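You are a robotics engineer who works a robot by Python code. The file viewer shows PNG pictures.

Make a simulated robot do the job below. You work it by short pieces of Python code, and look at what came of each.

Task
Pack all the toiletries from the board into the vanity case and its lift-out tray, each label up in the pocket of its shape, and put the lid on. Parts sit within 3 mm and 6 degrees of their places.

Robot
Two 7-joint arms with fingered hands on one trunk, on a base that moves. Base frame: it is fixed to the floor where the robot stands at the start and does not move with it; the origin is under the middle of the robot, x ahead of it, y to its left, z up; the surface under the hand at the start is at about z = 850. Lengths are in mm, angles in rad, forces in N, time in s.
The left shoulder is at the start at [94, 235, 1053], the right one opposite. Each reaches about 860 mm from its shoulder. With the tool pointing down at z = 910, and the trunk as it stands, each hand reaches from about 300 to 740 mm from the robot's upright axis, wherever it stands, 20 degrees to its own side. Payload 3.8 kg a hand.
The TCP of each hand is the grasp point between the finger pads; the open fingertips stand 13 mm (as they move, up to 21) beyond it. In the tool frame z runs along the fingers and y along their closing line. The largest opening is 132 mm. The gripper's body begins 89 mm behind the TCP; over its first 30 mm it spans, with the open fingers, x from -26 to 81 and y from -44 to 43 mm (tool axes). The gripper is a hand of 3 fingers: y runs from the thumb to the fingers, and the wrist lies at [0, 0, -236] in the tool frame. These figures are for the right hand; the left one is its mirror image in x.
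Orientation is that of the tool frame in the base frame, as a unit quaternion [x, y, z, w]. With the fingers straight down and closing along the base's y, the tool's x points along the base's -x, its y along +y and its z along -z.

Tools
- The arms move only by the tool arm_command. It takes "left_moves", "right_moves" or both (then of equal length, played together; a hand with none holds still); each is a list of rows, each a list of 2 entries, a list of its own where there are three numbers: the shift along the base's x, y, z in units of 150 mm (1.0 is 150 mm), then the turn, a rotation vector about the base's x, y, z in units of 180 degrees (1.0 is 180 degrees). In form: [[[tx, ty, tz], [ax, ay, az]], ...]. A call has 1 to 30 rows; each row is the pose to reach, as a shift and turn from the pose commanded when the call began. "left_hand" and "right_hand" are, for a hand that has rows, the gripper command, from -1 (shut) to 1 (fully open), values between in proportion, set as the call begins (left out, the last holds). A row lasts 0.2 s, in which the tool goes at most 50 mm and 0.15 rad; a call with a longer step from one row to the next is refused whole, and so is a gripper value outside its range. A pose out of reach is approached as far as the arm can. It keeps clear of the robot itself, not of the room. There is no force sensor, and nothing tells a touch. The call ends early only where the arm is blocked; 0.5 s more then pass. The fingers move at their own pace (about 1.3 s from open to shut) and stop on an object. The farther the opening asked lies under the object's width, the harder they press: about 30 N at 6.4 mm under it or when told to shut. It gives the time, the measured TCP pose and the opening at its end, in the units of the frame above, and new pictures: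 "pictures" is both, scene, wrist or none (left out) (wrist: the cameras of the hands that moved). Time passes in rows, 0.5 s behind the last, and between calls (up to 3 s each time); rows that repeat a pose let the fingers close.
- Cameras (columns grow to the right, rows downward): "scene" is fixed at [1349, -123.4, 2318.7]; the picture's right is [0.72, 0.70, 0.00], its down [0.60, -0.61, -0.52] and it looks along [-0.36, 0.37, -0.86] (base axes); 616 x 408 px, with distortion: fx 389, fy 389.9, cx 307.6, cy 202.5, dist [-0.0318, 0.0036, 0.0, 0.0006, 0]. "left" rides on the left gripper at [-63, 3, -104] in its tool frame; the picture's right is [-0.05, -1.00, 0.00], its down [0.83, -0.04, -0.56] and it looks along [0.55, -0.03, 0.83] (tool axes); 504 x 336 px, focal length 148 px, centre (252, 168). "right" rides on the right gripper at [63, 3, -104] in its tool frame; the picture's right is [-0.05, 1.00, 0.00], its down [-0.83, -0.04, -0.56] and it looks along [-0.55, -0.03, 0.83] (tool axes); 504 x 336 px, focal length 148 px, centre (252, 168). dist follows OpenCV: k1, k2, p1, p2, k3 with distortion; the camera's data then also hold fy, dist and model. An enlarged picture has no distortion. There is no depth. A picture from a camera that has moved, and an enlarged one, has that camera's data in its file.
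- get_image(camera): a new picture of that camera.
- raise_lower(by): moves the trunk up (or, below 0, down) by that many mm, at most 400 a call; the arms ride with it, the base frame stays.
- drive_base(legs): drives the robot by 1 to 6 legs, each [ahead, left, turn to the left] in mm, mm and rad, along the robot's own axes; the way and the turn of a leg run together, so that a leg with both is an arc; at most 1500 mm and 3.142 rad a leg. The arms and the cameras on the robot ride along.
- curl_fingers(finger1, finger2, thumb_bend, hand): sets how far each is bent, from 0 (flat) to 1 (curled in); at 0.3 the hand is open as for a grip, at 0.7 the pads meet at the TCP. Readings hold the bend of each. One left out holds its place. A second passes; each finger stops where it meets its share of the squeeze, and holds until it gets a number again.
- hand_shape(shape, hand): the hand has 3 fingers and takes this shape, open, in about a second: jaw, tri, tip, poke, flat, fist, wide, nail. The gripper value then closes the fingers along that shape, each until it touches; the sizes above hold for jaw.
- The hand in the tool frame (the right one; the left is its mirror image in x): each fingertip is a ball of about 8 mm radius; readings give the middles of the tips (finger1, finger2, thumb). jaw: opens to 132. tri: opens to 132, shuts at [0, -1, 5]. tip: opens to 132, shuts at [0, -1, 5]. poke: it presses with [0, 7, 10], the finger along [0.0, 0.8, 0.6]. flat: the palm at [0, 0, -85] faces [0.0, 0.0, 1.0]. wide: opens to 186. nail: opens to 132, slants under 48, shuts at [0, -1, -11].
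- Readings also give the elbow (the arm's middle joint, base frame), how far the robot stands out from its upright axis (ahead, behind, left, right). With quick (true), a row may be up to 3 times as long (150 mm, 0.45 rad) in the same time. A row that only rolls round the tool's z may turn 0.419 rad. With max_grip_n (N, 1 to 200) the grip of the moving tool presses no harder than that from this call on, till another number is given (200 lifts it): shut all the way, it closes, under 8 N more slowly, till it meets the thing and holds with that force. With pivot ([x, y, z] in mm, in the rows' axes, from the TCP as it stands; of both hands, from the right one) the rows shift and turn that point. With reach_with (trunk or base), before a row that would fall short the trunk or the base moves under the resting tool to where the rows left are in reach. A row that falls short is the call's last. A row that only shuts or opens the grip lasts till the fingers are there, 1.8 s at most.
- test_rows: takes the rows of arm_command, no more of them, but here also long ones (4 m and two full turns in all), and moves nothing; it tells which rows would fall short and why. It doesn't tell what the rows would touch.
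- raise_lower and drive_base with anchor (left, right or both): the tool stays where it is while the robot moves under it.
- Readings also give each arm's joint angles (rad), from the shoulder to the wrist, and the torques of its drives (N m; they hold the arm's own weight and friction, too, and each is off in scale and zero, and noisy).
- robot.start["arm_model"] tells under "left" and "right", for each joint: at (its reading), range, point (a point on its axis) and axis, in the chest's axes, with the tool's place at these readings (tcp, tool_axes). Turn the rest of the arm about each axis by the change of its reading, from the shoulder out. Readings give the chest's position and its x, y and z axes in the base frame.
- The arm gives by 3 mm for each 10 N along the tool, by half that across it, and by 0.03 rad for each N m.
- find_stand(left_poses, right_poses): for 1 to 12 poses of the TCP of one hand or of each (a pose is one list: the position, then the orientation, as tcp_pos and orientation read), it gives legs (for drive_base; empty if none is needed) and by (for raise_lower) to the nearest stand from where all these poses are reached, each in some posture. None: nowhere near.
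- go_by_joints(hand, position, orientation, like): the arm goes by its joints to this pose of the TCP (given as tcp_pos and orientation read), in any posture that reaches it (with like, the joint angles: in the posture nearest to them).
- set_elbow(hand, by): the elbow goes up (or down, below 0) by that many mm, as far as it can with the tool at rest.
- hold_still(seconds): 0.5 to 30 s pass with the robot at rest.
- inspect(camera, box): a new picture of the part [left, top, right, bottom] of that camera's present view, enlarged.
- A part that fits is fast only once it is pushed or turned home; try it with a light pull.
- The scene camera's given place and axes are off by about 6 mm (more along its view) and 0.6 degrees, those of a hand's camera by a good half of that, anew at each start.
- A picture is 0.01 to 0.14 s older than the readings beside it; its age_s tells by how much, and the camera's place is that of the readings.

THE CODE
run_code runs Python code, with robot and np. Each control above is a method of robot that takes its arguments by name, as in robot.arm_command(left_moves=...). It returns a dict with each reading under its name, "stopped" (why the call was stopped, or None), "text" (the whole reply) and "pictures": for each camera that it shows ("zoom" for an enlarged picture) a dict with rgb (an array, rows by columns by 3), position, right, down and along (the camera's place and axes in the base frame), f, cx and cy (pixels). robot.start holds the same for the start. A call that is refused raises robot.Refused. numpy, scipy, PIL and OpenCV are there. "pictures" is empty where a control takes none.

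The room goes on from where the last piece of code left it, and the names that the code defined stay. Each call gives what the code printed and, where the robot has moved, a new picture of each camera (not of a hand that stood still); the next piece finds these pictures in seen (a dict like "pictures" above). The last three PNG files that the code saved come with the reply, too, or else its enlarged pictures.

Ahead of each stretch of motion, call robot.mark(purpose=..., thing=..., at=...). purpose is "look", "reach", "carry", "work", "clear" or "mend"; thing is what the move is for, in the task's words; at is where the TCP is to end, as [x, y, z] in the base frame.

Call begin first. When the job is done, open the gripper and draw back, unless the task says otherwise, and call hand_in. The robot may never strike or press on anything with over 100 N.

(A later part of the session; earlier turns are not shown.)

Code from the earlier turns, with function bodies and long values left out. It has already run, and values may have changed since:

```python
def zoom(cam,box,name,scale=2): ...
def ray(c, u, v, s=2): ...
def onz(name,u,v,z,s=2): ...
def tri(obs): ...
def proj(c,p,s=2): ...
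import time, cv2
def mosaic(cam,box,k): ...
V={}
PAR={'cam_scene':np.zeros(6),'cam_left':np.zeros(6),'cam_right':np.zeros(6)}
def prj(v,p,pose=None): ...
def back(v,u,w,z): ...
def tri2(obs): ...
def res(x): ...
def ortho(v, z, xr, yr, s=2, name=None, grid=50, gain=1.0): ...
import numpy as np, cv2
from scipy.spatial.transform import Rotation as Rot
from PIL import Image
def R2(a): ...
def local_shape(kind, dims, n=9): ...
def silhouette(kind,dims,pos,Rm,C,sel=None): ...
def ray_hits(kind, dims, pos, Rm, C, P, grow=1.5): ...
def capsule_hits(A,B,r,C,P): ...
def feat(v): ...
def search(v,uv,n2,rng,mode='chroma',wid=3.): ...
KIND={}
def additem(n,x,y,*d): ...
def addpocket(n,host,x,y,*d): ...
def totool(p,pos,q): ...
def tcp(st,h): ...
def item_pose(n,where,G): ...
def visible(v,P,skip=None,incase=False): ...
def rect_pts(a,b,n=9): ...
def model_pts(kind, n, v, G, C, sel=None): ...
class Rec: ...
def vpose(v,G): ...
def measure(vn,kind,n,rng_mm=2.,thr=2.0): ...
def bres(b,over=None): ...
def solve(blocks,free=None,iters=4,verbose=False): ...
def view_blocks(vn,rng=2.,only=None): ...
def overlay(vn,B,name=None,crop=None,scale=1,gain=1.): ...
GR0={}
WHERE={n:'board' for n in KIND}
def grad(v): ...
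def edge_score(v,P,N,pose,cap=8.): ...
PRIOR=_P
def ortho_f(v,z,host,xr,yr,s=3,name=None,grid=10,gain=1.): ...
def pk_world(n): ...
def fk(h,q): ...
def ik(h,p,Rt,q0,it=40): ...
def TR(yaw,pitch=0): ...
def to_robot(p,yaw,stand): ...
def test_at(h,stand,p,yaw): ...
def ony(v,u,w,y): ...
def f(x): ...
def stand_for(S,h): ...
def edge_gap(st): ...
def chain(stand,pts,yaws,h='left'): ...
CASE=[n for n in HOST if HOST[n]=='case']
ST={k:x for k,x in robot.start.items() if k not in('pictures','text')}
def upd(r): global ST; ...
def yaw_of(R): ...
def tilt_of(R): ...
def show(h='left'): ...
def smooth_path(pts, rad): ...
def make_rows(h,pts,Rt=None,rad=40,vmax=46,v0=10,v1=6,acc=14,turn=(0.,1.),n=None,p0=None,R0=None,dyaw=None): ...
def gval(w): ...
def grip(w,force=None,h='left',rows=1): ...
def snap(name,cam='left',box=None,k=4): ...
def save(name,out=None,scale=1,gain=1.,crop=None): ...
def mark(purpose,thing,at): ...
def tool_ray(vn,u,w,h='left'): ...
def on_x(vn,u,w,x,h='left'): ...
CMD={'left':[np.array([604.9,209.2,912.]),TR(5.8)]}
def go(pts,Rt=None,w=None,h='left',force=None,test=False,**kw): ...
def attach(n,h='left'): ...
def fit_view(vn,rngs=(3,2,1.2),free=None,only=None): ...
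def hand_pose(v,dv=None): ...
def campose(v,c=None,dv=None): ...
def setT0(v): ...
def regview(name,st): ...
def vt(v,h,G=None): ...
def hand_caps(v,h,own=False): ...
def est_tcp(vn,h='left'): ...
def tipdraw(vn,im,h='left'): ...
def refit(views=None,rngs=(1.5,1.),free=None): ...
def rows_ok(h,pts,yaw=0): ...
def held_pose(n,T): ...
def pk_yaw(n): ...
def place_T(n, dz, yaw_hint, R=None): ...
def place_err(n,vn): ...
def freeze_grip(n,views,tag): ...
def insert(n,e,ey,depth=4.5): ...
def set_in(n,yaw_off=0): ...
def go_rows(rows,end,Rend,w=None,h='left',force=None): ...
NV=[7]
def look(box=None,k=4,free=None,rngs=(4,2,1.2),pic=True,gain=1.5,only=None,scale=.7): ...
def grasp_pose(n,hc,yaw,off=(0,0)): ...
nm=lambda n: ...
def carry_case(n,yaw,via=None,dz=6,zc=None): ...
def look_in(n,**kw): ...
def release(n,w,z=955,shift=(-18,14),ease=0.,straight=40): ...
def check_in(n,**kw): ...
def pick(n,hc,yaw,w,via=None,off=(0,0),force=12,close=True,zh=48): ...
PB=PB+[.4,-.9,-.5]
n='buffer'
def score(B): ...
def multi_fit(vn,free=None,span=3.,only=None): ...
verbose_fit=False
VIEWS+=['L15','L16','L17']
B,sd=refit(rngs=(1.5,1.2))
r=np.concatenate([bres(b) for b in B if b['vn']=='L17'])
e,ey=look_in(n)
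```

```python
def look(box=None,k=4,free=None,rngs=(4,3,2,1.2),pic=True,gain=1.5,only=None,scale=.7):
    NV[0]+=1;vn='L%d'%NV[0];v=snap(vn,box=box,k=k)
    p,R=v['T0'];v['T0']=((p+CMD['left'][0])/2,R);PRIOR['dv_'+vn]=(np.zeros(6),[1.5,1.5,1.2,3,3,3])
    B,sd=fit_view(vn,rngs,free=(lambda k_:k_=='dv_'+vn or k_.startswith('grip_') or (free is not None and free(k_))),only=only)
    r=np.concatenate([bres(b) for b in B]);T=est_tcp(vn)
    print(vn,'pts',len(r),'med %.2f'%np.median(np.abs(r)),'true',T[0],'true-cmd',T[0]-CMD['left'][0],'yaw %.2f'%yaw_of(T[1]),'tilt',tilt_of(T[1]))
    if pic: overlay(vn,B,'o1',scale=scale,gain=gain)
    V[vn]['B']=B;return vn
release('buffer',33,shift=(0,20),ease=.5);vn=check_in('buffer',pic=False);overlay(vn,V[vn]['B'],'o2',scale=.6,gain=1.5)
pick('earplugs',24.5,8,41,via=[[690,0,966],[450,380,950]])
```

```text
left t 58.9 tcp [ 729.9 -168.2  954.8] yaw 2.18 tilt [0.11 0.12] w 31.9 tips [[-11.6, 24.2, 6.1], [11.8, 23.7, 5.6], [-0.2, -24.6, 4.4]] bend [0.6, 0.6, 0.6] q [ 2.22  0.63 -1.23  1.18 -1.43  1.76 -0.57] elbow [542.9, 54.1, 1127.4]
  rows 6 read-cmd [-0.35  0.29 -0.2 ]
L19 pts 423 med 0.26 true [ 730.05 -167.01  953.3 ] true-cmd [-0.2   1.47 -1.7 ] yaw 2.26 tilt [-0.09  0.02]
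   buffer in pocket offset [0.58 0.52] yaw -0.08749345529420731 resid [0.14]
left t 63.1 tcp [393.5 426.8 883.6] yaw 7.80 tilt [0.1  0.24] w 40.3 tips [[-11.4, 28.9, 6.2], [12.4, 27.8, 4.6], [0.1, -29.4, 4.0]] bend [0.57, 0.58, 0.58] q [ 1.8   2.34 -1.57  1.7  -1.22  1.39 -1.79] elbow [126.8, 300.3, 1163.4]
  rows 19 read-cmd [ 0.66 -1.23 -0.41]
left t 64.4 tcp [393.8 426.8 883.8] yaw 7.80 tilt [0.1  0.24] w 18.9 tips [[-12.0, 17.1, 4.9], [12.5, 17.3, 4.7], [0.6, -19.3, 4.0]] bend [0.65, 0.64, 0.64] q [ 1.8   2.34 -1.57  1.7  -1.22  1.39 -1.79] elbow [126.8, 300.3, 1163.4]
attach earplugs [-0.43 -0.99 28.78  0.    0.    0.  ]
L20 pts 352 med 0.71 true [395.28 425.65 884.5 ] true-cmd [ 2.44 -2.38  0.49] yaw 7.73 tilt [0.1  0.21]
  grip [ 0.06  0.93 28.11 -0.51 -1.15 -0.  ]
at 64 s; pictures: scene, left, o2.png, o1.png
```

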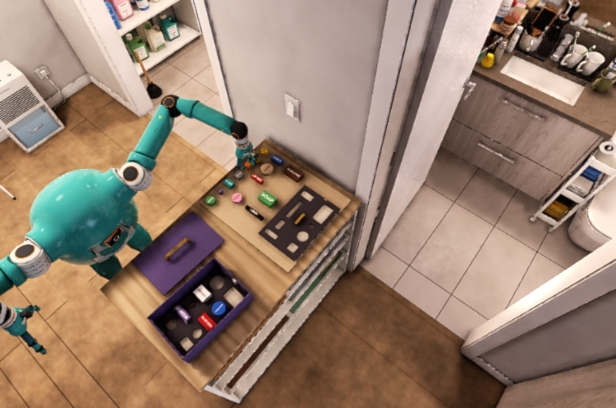

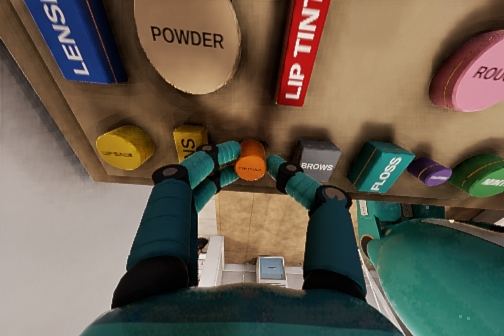

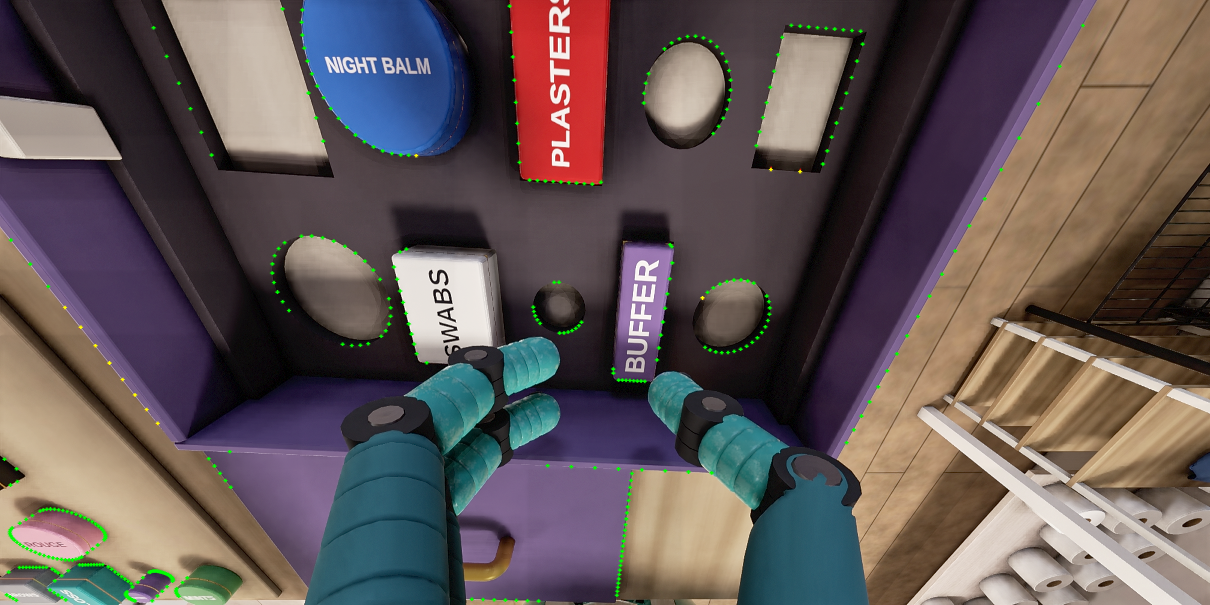

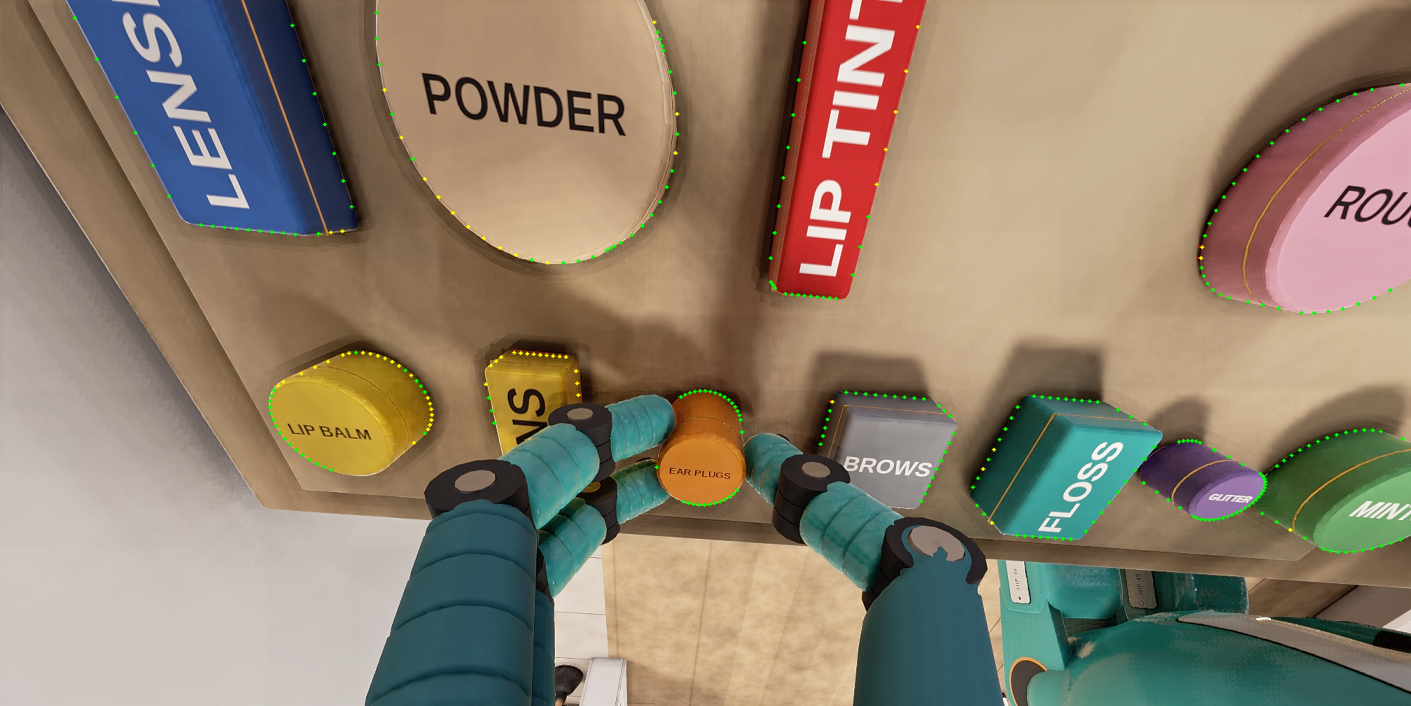

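```python
VIEWS+=['L19','L20'];B,sd=refit(['S3','L2','L3','L8','L12','L16','L20','L11','L13','L15','L17','L19'],rngs=(1.5,1.2),free=lambda k:not k.startswith(('cam_','zb')))
print(PAR['dim_earplugs'],PAR['grip_earplugs'],PAR['pk_earplugs'],PAR['depth_case'],PAR['pose_case'])
n='earplugs';c=CMD['left'][0];k=pk_world(n);zc=970
carry_case(n,2.1,via=[[c[0],c[1],945],[690,70,zc],[k[0]+1,k[1],zc]]);vn=look();e,ey=place_err(n,vn)
```

```text
[26.52 29.26] [ 0.1   0.93 28.15 -0.5  -1.07 -0.  ] [-46.62 -17.17  28.79] [8.71] [ 775.25 -122.65    2.1   862.32]
left t 69.0 tcp [ 730.8 -142.7  897.3] yaw 1.95 tilt [-0.    0.23] w 18.6 tips [[-12.1, 16.6, 5.5], [12.5, 17.3, 4.7], [0.1, -18.9, 4.8]] bend [0.65, 0.65, 0.64] q [ 2.11  0.7  -1.25  1.29 -1.48  1.68 -0.56] elbow [539.6, 83.4, 1097.6]
  rows 21 read-cmd [ 1.37 -0.26  0.82]
L21 pts 241 med 0.24 true [ 730.47 -140.5   897.1 ] true-cmd [1.03 1.94 0.63] yaw 2.10 tilt [-0.02  0.16]
  earplugs: item - pocket [0.71 2.72 6.84] yaw 0.00 tilt [-1.55  1.2 ] grip [ 0.32  1.72 27.94 -1.25 -1.67 -0.  ] | true-cmd [1.03 1.94 0.63] -0.00
at 69 s; pictures: scene, left, o1.png
```

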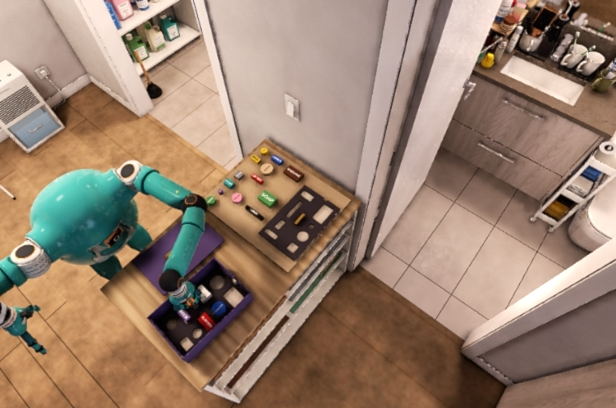

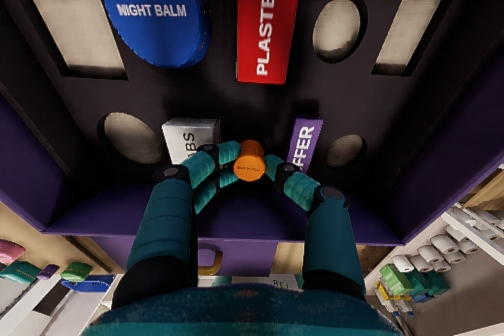

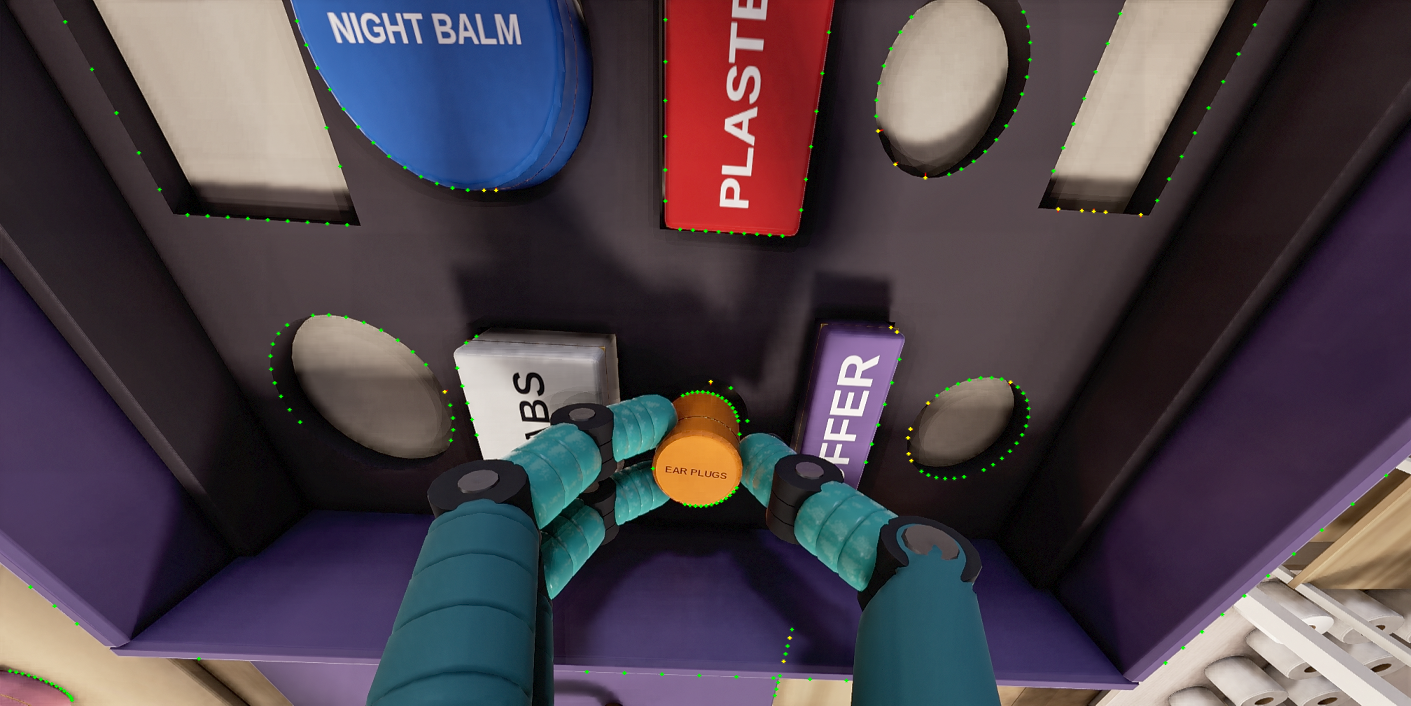

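```python
def insert(n,e,ey,depth=4.5):
    c,R=CMD['left'];R1=R2(-ey)@R;rv=[0,0,-ey/180]
    z0=e[2];zs=[max(z0-2.5,min(z0,3.5)),min(z0,1.5),-depth*.45,-depth] if z0>1.5 else [z0,-depth*.45,-depth]
    rows=[[[-e[0]/150,-e[1]/150,(z-z0)/150],rv] for z in zs]
    go_rows(rows,c+[-e[0],-e[1],-depth-z0],R1)
insert(n,e,ey,depth=4);e,ey=look_in(n)
```

```text
left t 70.1 tcp [ 730.  -144.9  884.8] yaw 2.18 tilt [0.11 0.12] w 18.6 tips [[-12.1, 16.6, 5.5], [12.5, 17.3, 4.7], [0.1, -18.9, 4.8]] bend [0.65, 0.65, 0.64] q [ 2.1   0.7  -1.26  1.3  -1.49  1.67 -0.56] elbow [539.3, 82.5, 1093.4]
  rows 4 read-cmd [ 1.28  0.26 -0.83]
  earplugs: item - pocket [ 0.1  -0.05 -3.51] yaw 0.00 tilt [-1.63  1.6 ] grip [ 0.29  1.66 27.87 -1.54 -1.75 -0.  ] | true-cmd [1.11 2.   1.05] -0.02
at 70 s; pictures: scene, left, o1.png
```

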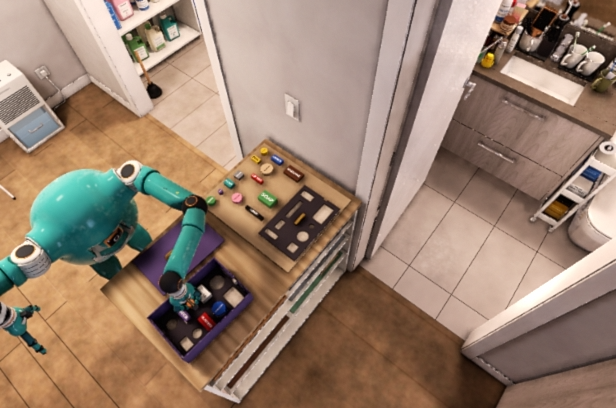

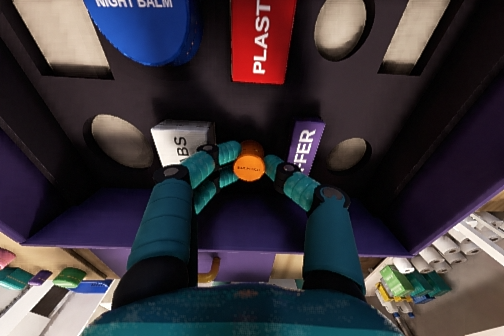

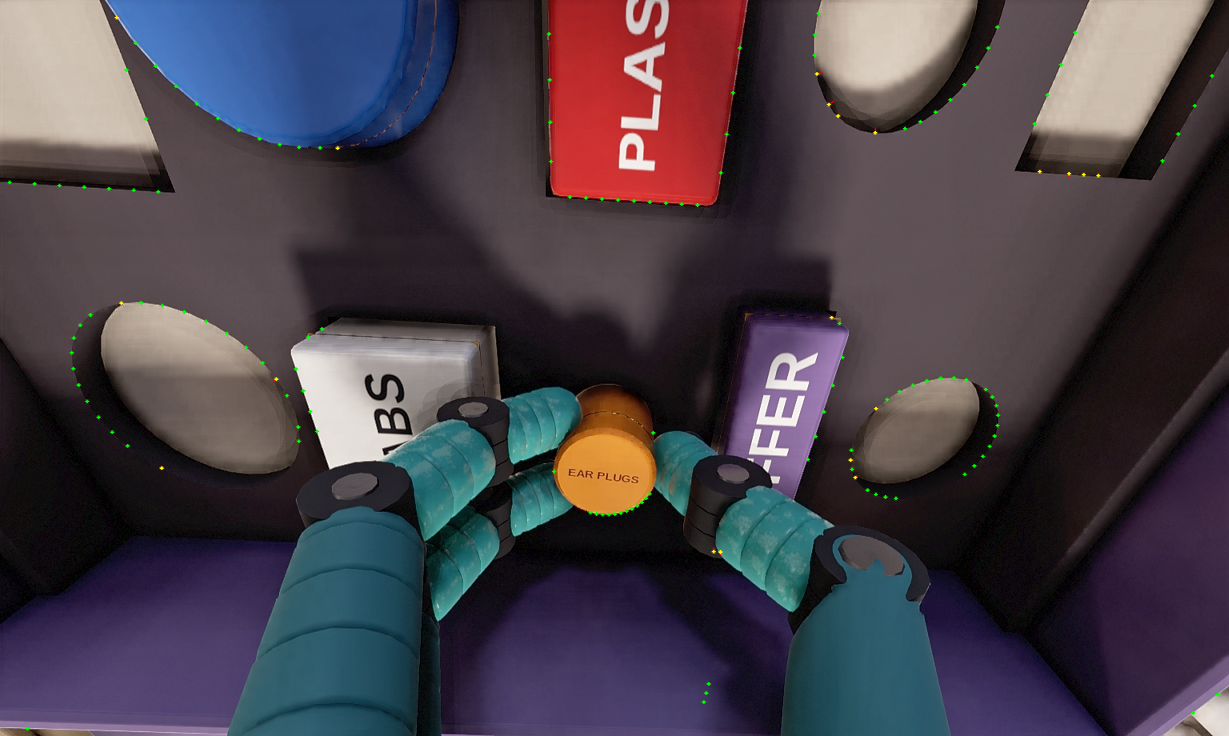

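```python
release('earplugs',28,shift=(0,20));vn=check_in('earplugs',pic=False);overlay(vn,V[vn]['B'],'o2',scale=.6,gain=1.5)
n='mints';p,R=grasp_pose(n,17.5,92,(0,18));print(p,PB)
k=pk_world(n)
print(rows_ok('left',[[660,20,966],p+[0,0,48],p,p+[0,0,60],[700,-100,966],[k[0]+18,k[1],966],[k[0]+18,k[1],878]],[35,92,92,92,92,92,92]))
PB=np.array([-1.8,2.4,-.3])
pick(n,17.5,92,79,via=[[680,-10,966]],off=(0,18),close=False)
vn=look();T=est_tcp(vn);print('item in tool',(np.array([*PAR['pose_mints'][:2],PAR['zb'][0]])-T[0])@T[1])
```

```text
left t 72.4 tcp [ 728.9 -124.4  955.5] yaw 2.06 tilt [-0.12  0.23] w 27.7 tips [[-12.1, 21.5, 4.6], [12.1, 21.2, 5.5], [0.0, -22.9, 3.7]] bend [0.61, 0.62, 0.62] q [ 2.19  0.74 -1.21  1.26 -1.43  1.78 -0.6 ] elbow [534.5, 94.1, 1125.7]
  rows 6 read-cmd [0.18 0.76 0.5 ]
L23 pts 445 med 0.29 true [ 728.65 -122.95  955.66] true-cmd [-0.07  2.21  0.66] yaw 2.06 tilt [-0.12  0.09]
   earplugs in pocket offset [-0.93 -0.95] yaw 0.0002482498939869885 resid [0.29]
[436.14 192.99 877.21] [-1.4  2.1 -0.2]
ok
left t 76.5 tcp [434.  195.9 876.6] yaw 91.94 tilt [0. 0.] w 78.4 tips [[-12.8, 47.2, 5.6], [11.4, 47.5, 4.2], [0.8, -48.2, 4.0]] bend [0.46, 0.46, 0.47] q [ 1.82  2.24 -1.32  2.39 -1.27  1.38  0.52] elbow [162.3, 309.1, 1161.4]
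  rows 18 read-cmd [-0.34  0.51 -0.31]
L24 pts 183 med 0.76 true [435.27 196.5  877.82] true-cmd [0.93 1.1  0.9 ] yaw 91.89 tilt [ 0.21 -0.  ]
item in tool [ 3.65 17.25 22.79]
at 76 s; pictures: scene, left, o2.png, o1.png
```

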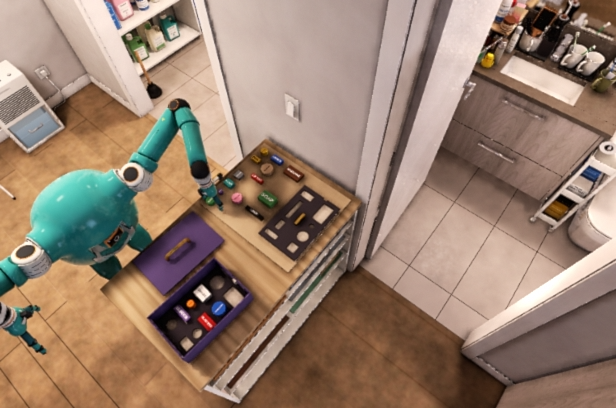

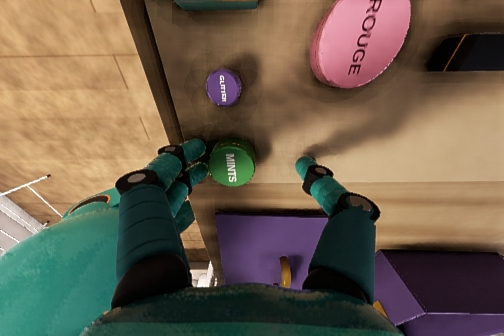

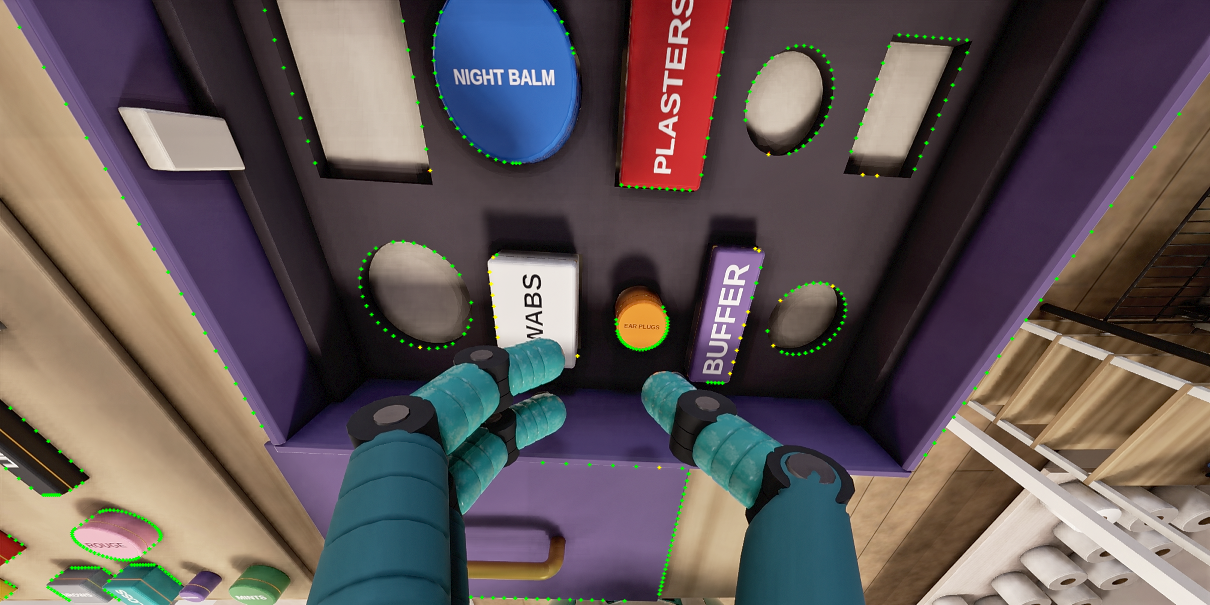

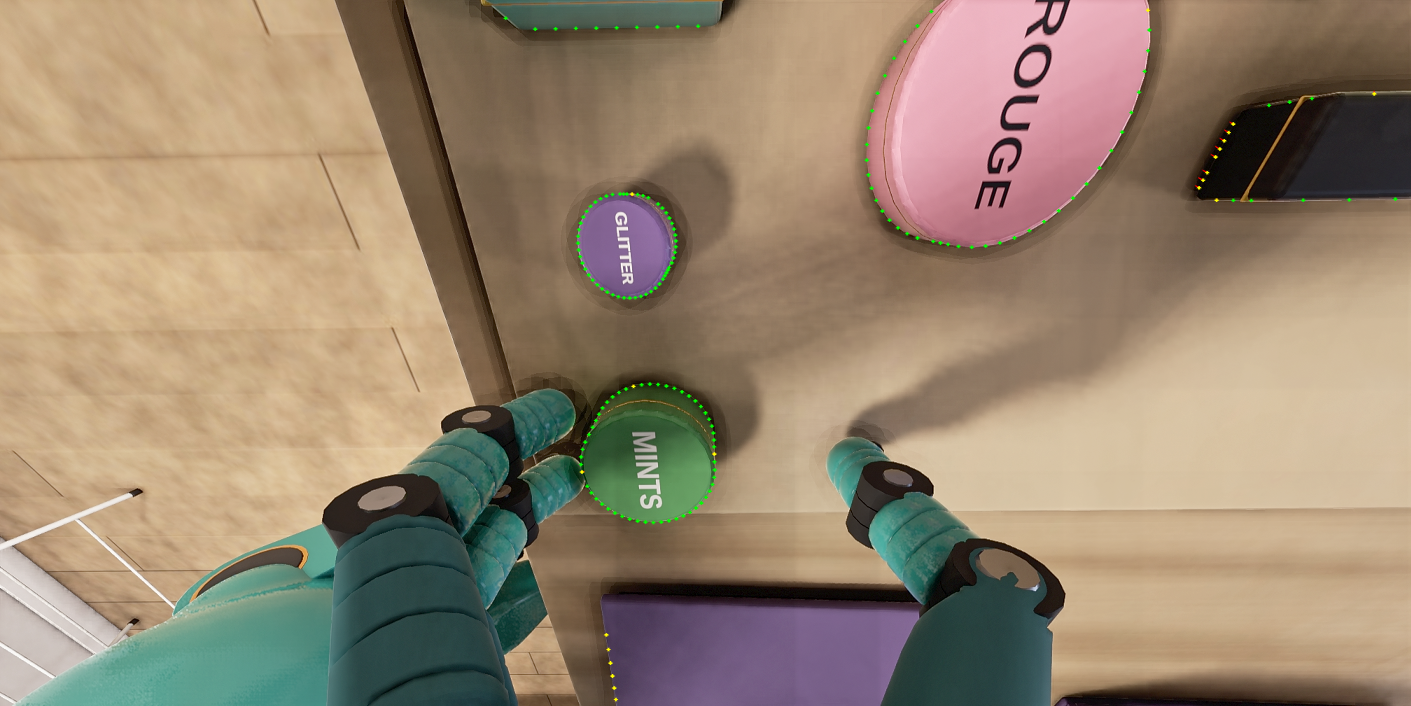

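```python
VIEWS+=['L23','L24'];t0=time.time();B,sd=refit(rngs=(1.5,1.2));print(time.time()-t0)
for k in ('cam_left','cam_scene','zb','pose_case','pose_tray','depth_case'): print(k,PAR[k],sd[k])
for vn in VIEWS:
    if V[vn]['cam']=='left' and 'cmd' in V[vn]:
        T=est_tcp(vn);print(vn,'true-cmd',T[0]-V[vn]['cmd'][0],'true-read',T[0]-V[vn]['st']['left_tcp_pos'])
T=est_tcp('L24');print('item in tool',(np.array([*PAR['pose_mints'][:2],PAR['zb'][0]])-T[0])@T[1])
im=overlay('L24',B);tipdraw('L24',im);Image.fromarray(im[400:1000,400:1600]).save('o1.png')
```

```text
41.55157399177551
cam_left [ 0.36 -4.86 -1.67  1.82  1.94 -5.2 ] [0.56 0.45 0.44 0.82 0.97 1.17]
cam_scene [ -0.84   1.06   7.23  -2.94 -13.23  -2.46] [1.86 1.82 1.4  0.99 1.1  1.11]
zb [854.81] [0.45]
pose_case [ 775.08 -123.      2.1   861.82] [0.59 0.62 0.07 0.46]
pose_tray [764.2  396.61   5.82 866.23] [0.78 0.81 0.12 0.48]
depth_case [8.58] [0.17]
L3 true-cmd [-0.3   1.82 -1.06] true-read [-0.3   1.82 -1.06]
L5 true-cmd [-0.6   1.75  1.36] true-read [-1.27  2.51  0.09]
L7 true-cmd [0.67 0.06 0.36] true-read [-1.37  2.25 -0.17]
L8 true-cmd [ 1.21 -3.23 -0.84] true-read [ 1.71 -0.18  0.13]
L11 true-cmd [-0.43  0.07 -0.49] true-read [-0.74  1.15  0.11]
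L12 true-cmd [ 1.72 -3.08  0.09] true-read [ 0.27 -1.39 -0.15]
L13 true-cmd [ 1.   -1.16 -0.41] true-read [-0.54  0.99  0.98]
L15 true-cmd [-0.34 -1.39 -0.76] true-read [-0.85  0.51 -0.96]
L16 true-cmd [ 0.69 -2.79 -0.37] true-read [ 0.47 -1.42  0.59]
L17 true-cmd [-0.96  1.38 -0.54] true-read [-0.42  2.03 -1.  ]
L19 true-cmd [-0.23  1.35 -1.62] true-read [ 0.12  1.06 -1.42]
L20 true-cmd [ 2.2  -2.35  0.29] true-read [ 1.23 -1.12  0.5 ]
L23 true-cmd [-0.2   2.09  0.39] true-read [-0.38  1.33 -0.11]
L24 true-cmd [0.49 0.8  0.77] true-read [0.83 0.3  1.08]
item in tool [ 3.52 17.07 22.82]
at 76 s; pictures: o1.png
```

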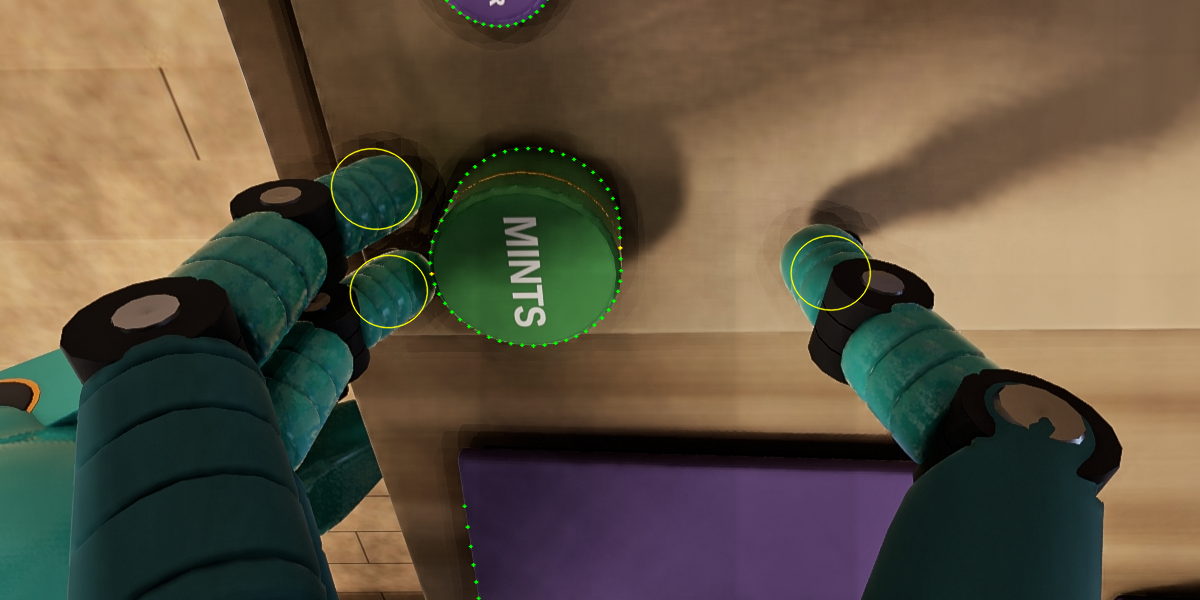

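```python
def curl(f1=None,f2=None,th=None):
    a={k:float(v) for k,v in(('finger1',f1),('finger2',f2),('thumb_bend',th)) if v is not None}
    r=upd(robot.curl_fingers(hand='left',**a));show();return r
def attach_at(n,T):
    pos,Rm=item_pose(n,'board',lambda k:PAR[k]);attach(n);g=PAR['grip_'+n];g[:3]=(pos-T[0])@T[1];PRIOR['grip_'+n]=(g.copy(),PRIOR['grip_'+n][1])
curl(.51,.51,.8);attach_at('mints',T);vn=look();print(PAR['grip_mints'])
im=overlay(vn,V[vn]['B']);tipdraw(vn,im);Image.fromarray(im[400:1000,400:1600]).save('o1.png')
```

```text
left t 77.7 tcp [433.9 196.  876.8] yaw 91.94 tilt [0. 0.] w 39.1 tips [[-12.1, 39.9, 5.5], [12.3, 40.3, 6.1], [-0.3, -12.6, 0.6]] bend [0.51, 0.5, 0.65] q [ 1.82  2.24 -1.32  2.39 -1.27  1.38  0.52] elbow [162.3, 309.1, 1161.4]
attach mints [ 3.3  16.08 21.99  0.    0.    0.  ]
L25 pts 169 med 0.34 true [434.3  196.52 877.24] true-cmd [-0.04  1.13  0.33] yaw 91.89 tilt [ 0.21 -0.25]
[ 3.01 13.75 22.45  0.21 -0.16  0.  ]
at 78 s; pictures: scene, left, o1.png
```

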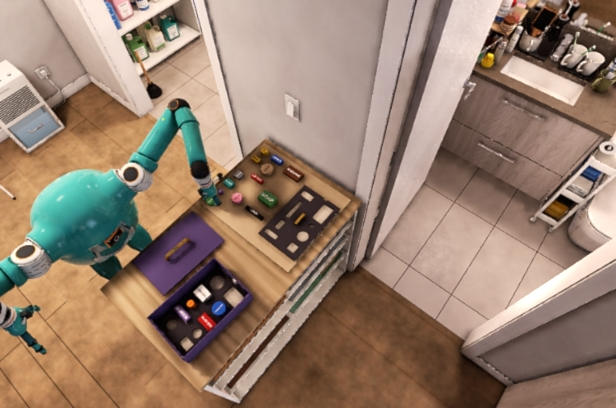

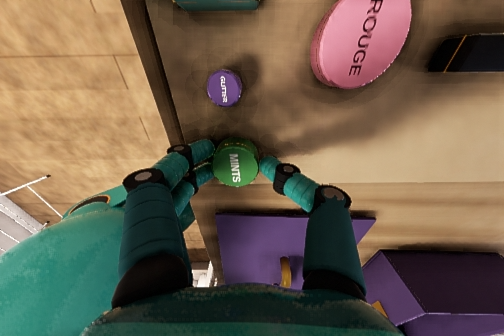

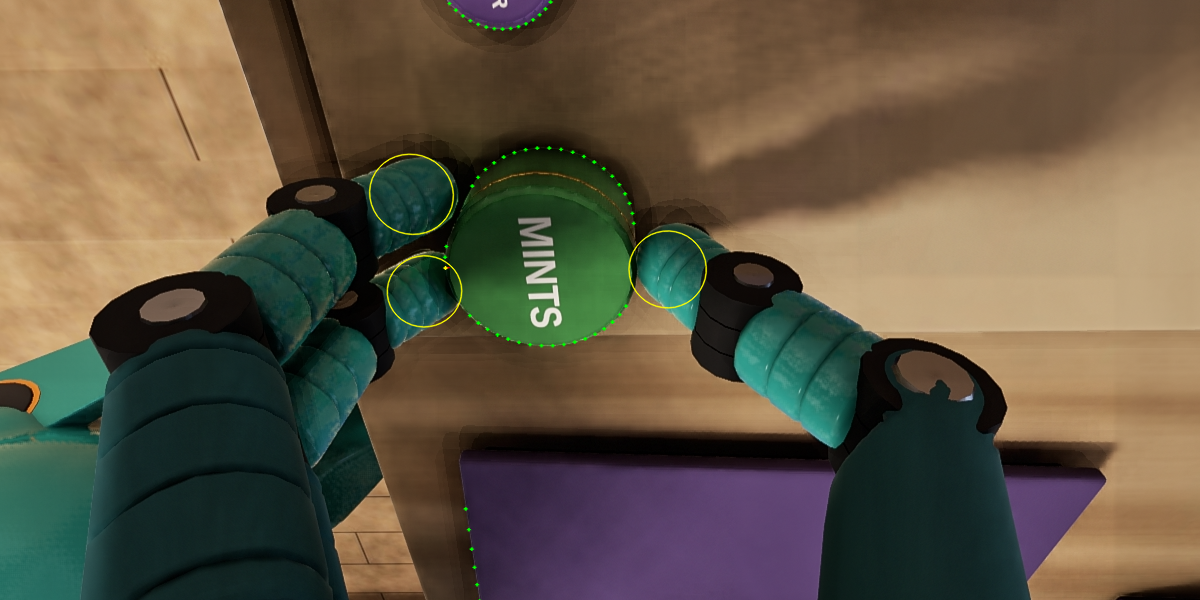

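```python
def tool_ray(vn,u,w,h='left'):
    v=V[vn];o,R=campose(v);d=R@np.array([(u-v['cx'])/v['f'],(w-v['cy'])/v['f'],1]);p,Rt=vt(v,h);return (o-p)@Rt,d@Rt
for x in(-19,-21):
    print('finger knuckle',x,on_x('L25',572,705,x),on_x('L25',490,735,x),'L24',on_x('L24',545,714,x),on_x('L24',461,742,x),'L1',on_x('L1',588,700,x),on_x('L1',509,728,x),'L0',on_x('L0',539,712,x),on_x('L0',454,745,x))
for x in(-8,-9):
    print('thumb knuckle',x,on_x('L25',1334,777,x),on_x('L25',1407,803,x),'L24',on_x('L24',1439,813,x),on_x('L24',1521,845,x),'L0',on_x('L0',1410,800,x),on_x('L0',1496,835,x))
    print('thumb distal',x,on_x('L25',1153,675,x),'L24',on_x('L24',1283,682,x),on_x('L24',1334,695,x),'L0',on_x('L0',1389,687,x),on_x('L0',1441,703,x))
V['S25']=mosaic('scene',[175,175,245,225],6);regview('S25',ST);save('S25',scale=2.5,gain=1.3)
```

```text
finger knuckle -19 [-19.    56.24 -42.05] [-19.    61.93 -48.38] L24 [-19.    58.32 -44.07] [-19.    64.21 -49.8 ] L1 [-19.    54.93 -40.87] [-19.    60.69 -46.99] L0 [-19.    59.27 -43.73] [-19.    64.58 -50.36]
finger knuckle -21 [-21.    54.05 -44.54] [-21.    59.51 -50.61] L24 [-21.    56.05 -46.48] [-21.    61.69 -51.97] L1 [-21.    52.79 -43.41] [-21.    58.32 -49.27] L0 [-21.    56.95 -46.15] [-21.    62.05 -52.51]
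thumb knuckle -8 [ -8.   -48.84 -37.22] [ -8.   -57.27 -42.  ] L24 [ -8.   -60.91 -43.71] [ -8.   -68.92 -48.97] L0 [ -8.   -58.07 -41.37] [ -8.   -66.6  -47.38]
thumb distal -8 [ -8.   -26.67 -11.84] L24 [ -8.   -50.88 -12.08] [ -8.   -58.88 -15.53] L0 [ -8.   -70.91 -12.03] [ -8.   -78.08 -16.45]
thumb knuckle -9 [ -9.   -47.96 -38.31] [ -9.   -56.25 -43.02] L24 [ -9.   -59.83 -44.7 ] [ -9.   -67.71 -49.87] L0 [ -9.   -57.04 -42.4 ] [ -9.   -65.42 -48.3 ]
thumb distal -9 [ -9.   -26.16 -13.36] L24 [ -9.   -49.97 -13.59] [ -9.   -57.84 -16.99] L0 [ -9.   -69.67 -13.55] [ -9.   -76.71 -17.89]
at 78 s; pictures: S25.png
```

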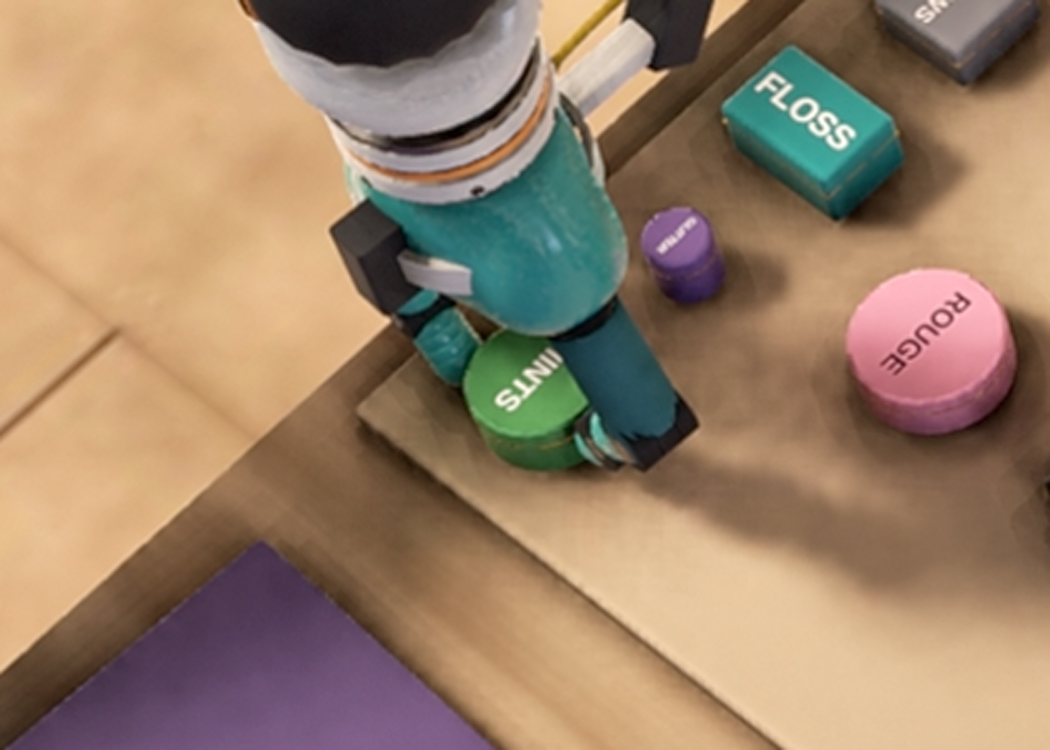

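```python
def TRr(yaw,roll=0.):
    # roll>0: the palm leans toward the thumb's side (thumb lower)
    R=TR(yaw);y=R[:,1];ax=np.cross([0,0,1.],-y);return Rot.from_rotvec(ax*np.radians(roll)).as_matrix()@R
def attach(n,h='left',T=None):
    pos,Rm=item_pose(n,WHERE[n],lambda k:PAR[k]);Rc=CMD[h][1]
    p,R=T if T is not None else (tcp(ST,h)[0],Rc)
    ty=yaw_of(Rc);a=np.degrees(np.arctan2(Rm[1,0],Rm[0,0]));a=ty+90*round((a-ty)/90)
    GR0[n]=Rc.T@R2(a);g=np.concatenate([(pos-p)@R,[0,0,0]])
    tips=np.array(ST[h+'_fingertips']);dz=g[2]-4.5;lean=GR0[n][1,2]/GR0[n][2,2]*dz
    if KIND[n]=='box': g[1]=(tips[:2,1].mean()+tips[2,1])/2+lean
    else: g[1]=tips[2,1]+PAR['dim_'+n][0]/2+6.5+lean
    PAR['grip_'+n]=g;PRIOR['grip_'+n]=(g.copy(),[2,3,1.,2,2,3 if KIND[n]=='box' else .01]);WHERE[n]=h
    print('attach',n,g)
def place_T(n,dz,yaw_hint,R=None):
    if R is None: R0=CMD['left'][1];R=R2(yaw_hint-yaw_of(R0))@R0
    if KIND[n]=='box':
        _,Rm=held_pose(n,(np.zeros(3),R));a=np.degrees(np.arctan2(Rm[1,0],Rm[0,0]));e=(pk_yaw(n)-a+45)%90-45
        R=R2(e)@R
    k=pk_world(n)+[0,0,dz];return k-R@PAR['grip_'+n][:3],R
T=est_tcp('L25');ipos=held_pose('mints',T)[0];bias=T[0]-CMD['left'][0];print(ipos,bias)
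V['L25']['where']['mints']=None
key='pose_mints_old';PAR[key]=PAR['pose_mints'].copy();PRIOR[key]=PRIOR['pose_mints']
for k in V: V[k].setdefault('alias',{}).setdefault('pose_mints',key)
PAR['pose_mints'][:2]=ipos[:2];WHERE['mints']='board'
R=TRr(92,4.);print(R)
# fingertip line 17.5 mm above the board, 40.5 mm out, 25.4 mm from the tin's middle
pf=np.array([ipos[0],ipos[1],PAR['zb'][0]+17.3])+TR(92)[:,1]*24.5
p=pf-R@[0,40.5,5.5]-bias;print(p,CMD['left'][0],'thumb height',(p+bias+R@[0,-10.5,.5])[2]-PAR['zb'][0])
mark('mend','mints',p)
c,R0=CMD['left'];rv=Rot.from_matrix(R@R0.T).as_rotvec()/np.pi
rows=[[[0,0,0],[0,0,0]]]+[[list((p-c)*f/150),list(rv*f)] for f in(.5,1)]
go_rows(rows,p,R,w=76)
curl(.51,.51,.76);attach('mints',T=(p+bias,R));vn=look();print(PAR['grip_mints'])
im=overlay(vn,V[vn]['B']);tipdraw(vn,im);Image.fromarray(im[400:1000,400:1600]).save('o1.png')
```

```text
[420.76 193.14 854.72] [-0.04  1.13  0.33]
[[ 0.03 -1.   -0.07]
 [-1.   -0.03 -0.  ]
 [ 0.    0.07 -1.  ]]
[437.08 192.58 874.44] [434.34 195.39 876.91] thumb height 18.730240090348616
left t 79.6 tcp [437.3 191.7 876. ] yaw 91.86 tilt [-0.06  3.89] w 77.5 tips [[-11.8, 46.3, 5.2], [11.3, 46.2, 5.2], [0.1, -47.6, 3.8]] bend [0.47, 0.47, 0.47] q [ 1.81  2.16 -1.3   2.34 -1.25  1.45  0.55] elbow [183.6, 311.0, 1157.9]
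  rows 3 read-cmd [ 0.22 -0.88  1.56]
left t 80.8 tcp [437.1 191.8 875.6] yaw 91.86 tilt [-0.06  3.89] w 54.1 tips [[-11.1, 39.8, 5.0], [12.1, 40.4, 5.6], [0.1, -27.0, 2.6]] bend [0.51, 0.51, 0.57] q [ 1.81  2.16 -1.3   2.34 -1.25  1.45  0.55] elbow [183.6, 311.0, 1157.9]
attach mints [-0.   -1.44 21.05  0.    0.    0.  ]
L26 pts 132 med 0.77 true [438.15 193.24 874.66] true-cmd [1.07 0.66 0.22] yaw 91.88 tilt [0.02 3.37]
[-0.24 -2.01 21.13 -0.21  1.13  0.  ]
at 81 s; pictures: scene, left, o1.png
```

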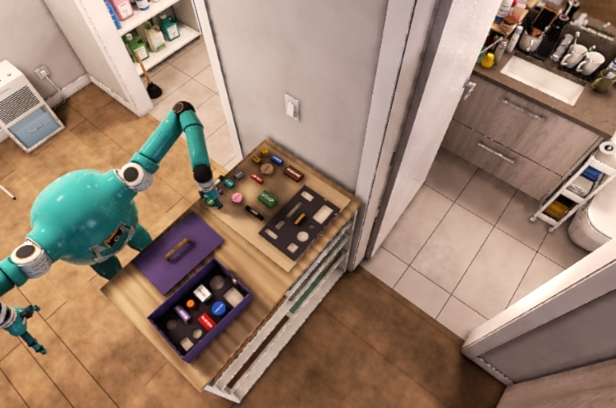

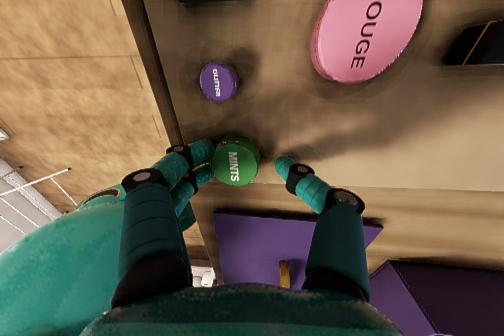

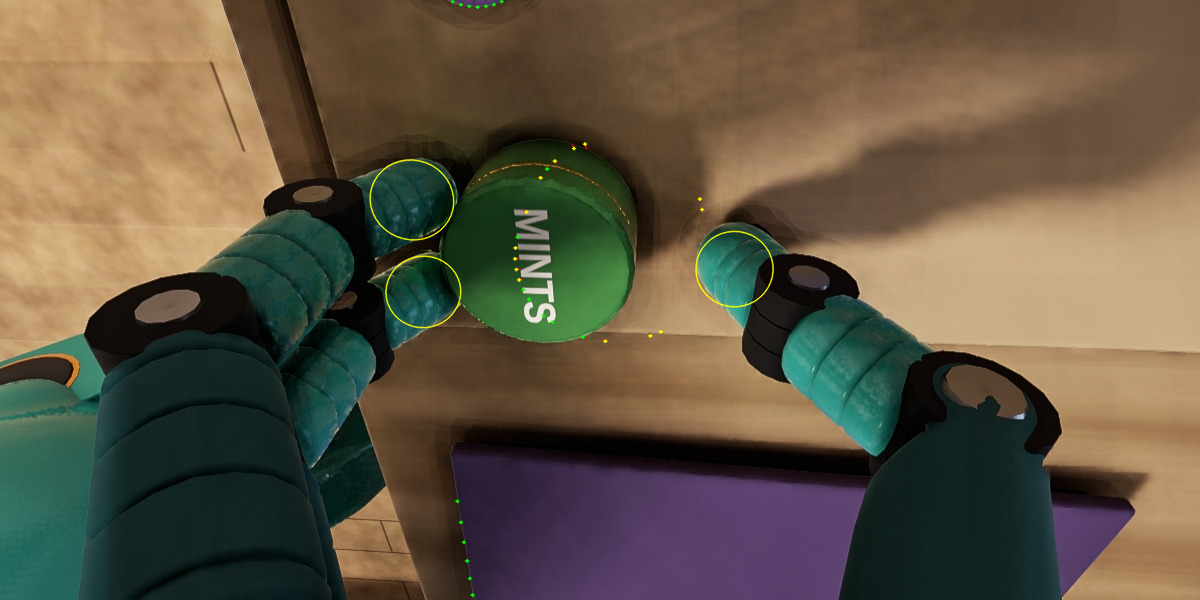

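```python
V['L26']['where']['mints']=None
T=est_tcp('L26');c,R0=CMD['left']
R=TRr(92,1.5);pf=c+R0@[0,40.,5.5];p=pf-R@[0,40.,5.5]+[0,0,.3];print(p-c)
go([p],R)
curl(.515,.515,.70)
Tn=(p+(T[0]-c),R);WHERE['mints']='board';attach('mints',T=Tn);vn=look();print(PAR['grip_mints'])
im=overlay(vn,V[vn]['B']);tipdraw(vn,im);Image.fromarray(im[400:1000,400:1600]).save('o1.png')
```

```text
[-0.16 -0.01  2.05]
left t 81.4 tcp [437.8 192.3 876.6] yaw 91.78 tilt [-0.03  1.78] w 53.9 tips [[-11.1, 39.8, 5.0], [12.1, 40.4, 5.6], [0.1, -27.0, 2.6]] bend [0.51, 0.51, 0.58] q [ 1.81  2.2  -1.3   2.37 -1.26  1.41  0.54] elbow [176.5, 308.0, 1156.8]
  rows 1 read-cmd [ 0.88 -0.28  0.11]
left t 82.7 tcp [437.4 192.3 876.8] yaw 91.78 tilt [-0.03  1.78] w 37.5 tips [[-11.7, 41.7, 5.1], [12.8, 41.9, 6.2], [-0.1, -8.7, 3.1]] bend [0.49, 0.49, 0.7] q [ 1.81  2.2  -1.3   2.37 -1.26  1.41  0.54] elbow [176.5, 308.0, 1156.8]
attach mints [-0.51 17.55 22.35  0.    0.    0.  ]
L27 pts 148 med 0.50 true [438.2  193.25 876.69] true-cmd [1.28 0.67 0.19] yaw 91.87 tilt [0.04 1.23]
[ 0.58 16.38 22.06  0.06 -0.13  0.  ]
at 83 s; pictures: scene, left, o1.png
```

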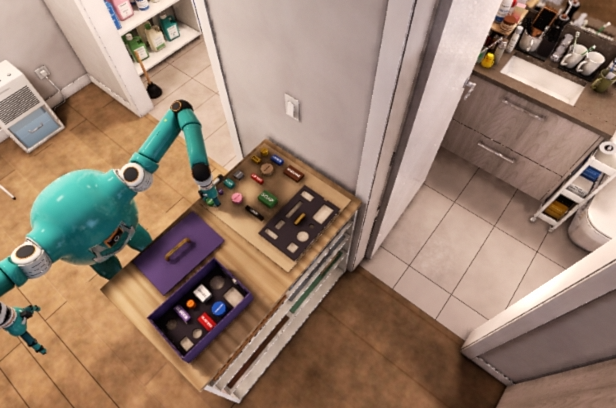

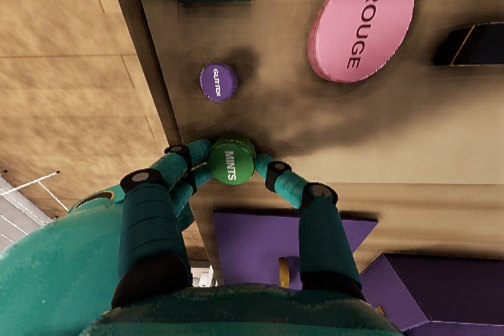

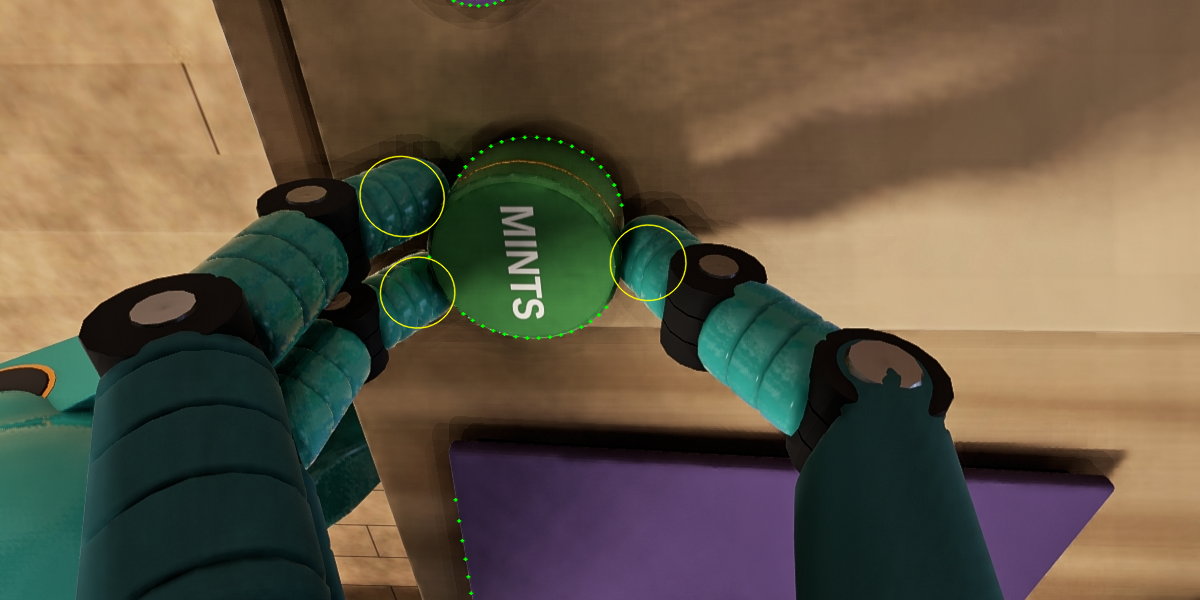

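```python
n='mints';c=CMD['left'][0];p,R=place_T(n,6,92.1);zc=966;print(p)
carry_case(n,92.1,via=[[c[0],c[1],935],[620,10,zc],[p[0],p[1],zc]]);vn=look();e,ey=place_err(n,vn)
```

```text
[ 749.67 -237.27  889.45]
left t 86.7 tcp [ 750.4 -239.3  889.9] yaw 91.78 tilt [0.06 1.38] w 36.8 tips [[-11.9, 41.4, 5.5], [11.7, 41.0, 6.1], [-0.2, -8.7, 3.5]] bend [0.49, 0.5, 0.7] q [ 2.22  0.38 -1.33  0.88 -1.44  1.66  0.93] elbow [546.7, -25.7, 1099.2]
  rows 18 read-cmd [ 0.73 -2.03  0.45]
L28 pts 174 med 0.37 true [ 748.72 -234.64  890.37] true-cmd [-0.95  2.64  0.93] yaw 91.92 tilt [-0.05  1.25]
  mints: item - pocket [-1.54  2.91  7.06] yaw 0.00 tilt [-1.2   0.51] grip [ 0.34 17.05 21.86 -0.55 -0.93 -0.  ] | true-cmd [-0.95  2.64  0.93] -0.18
at 87 s; pictures: scene, left, o1.png
```

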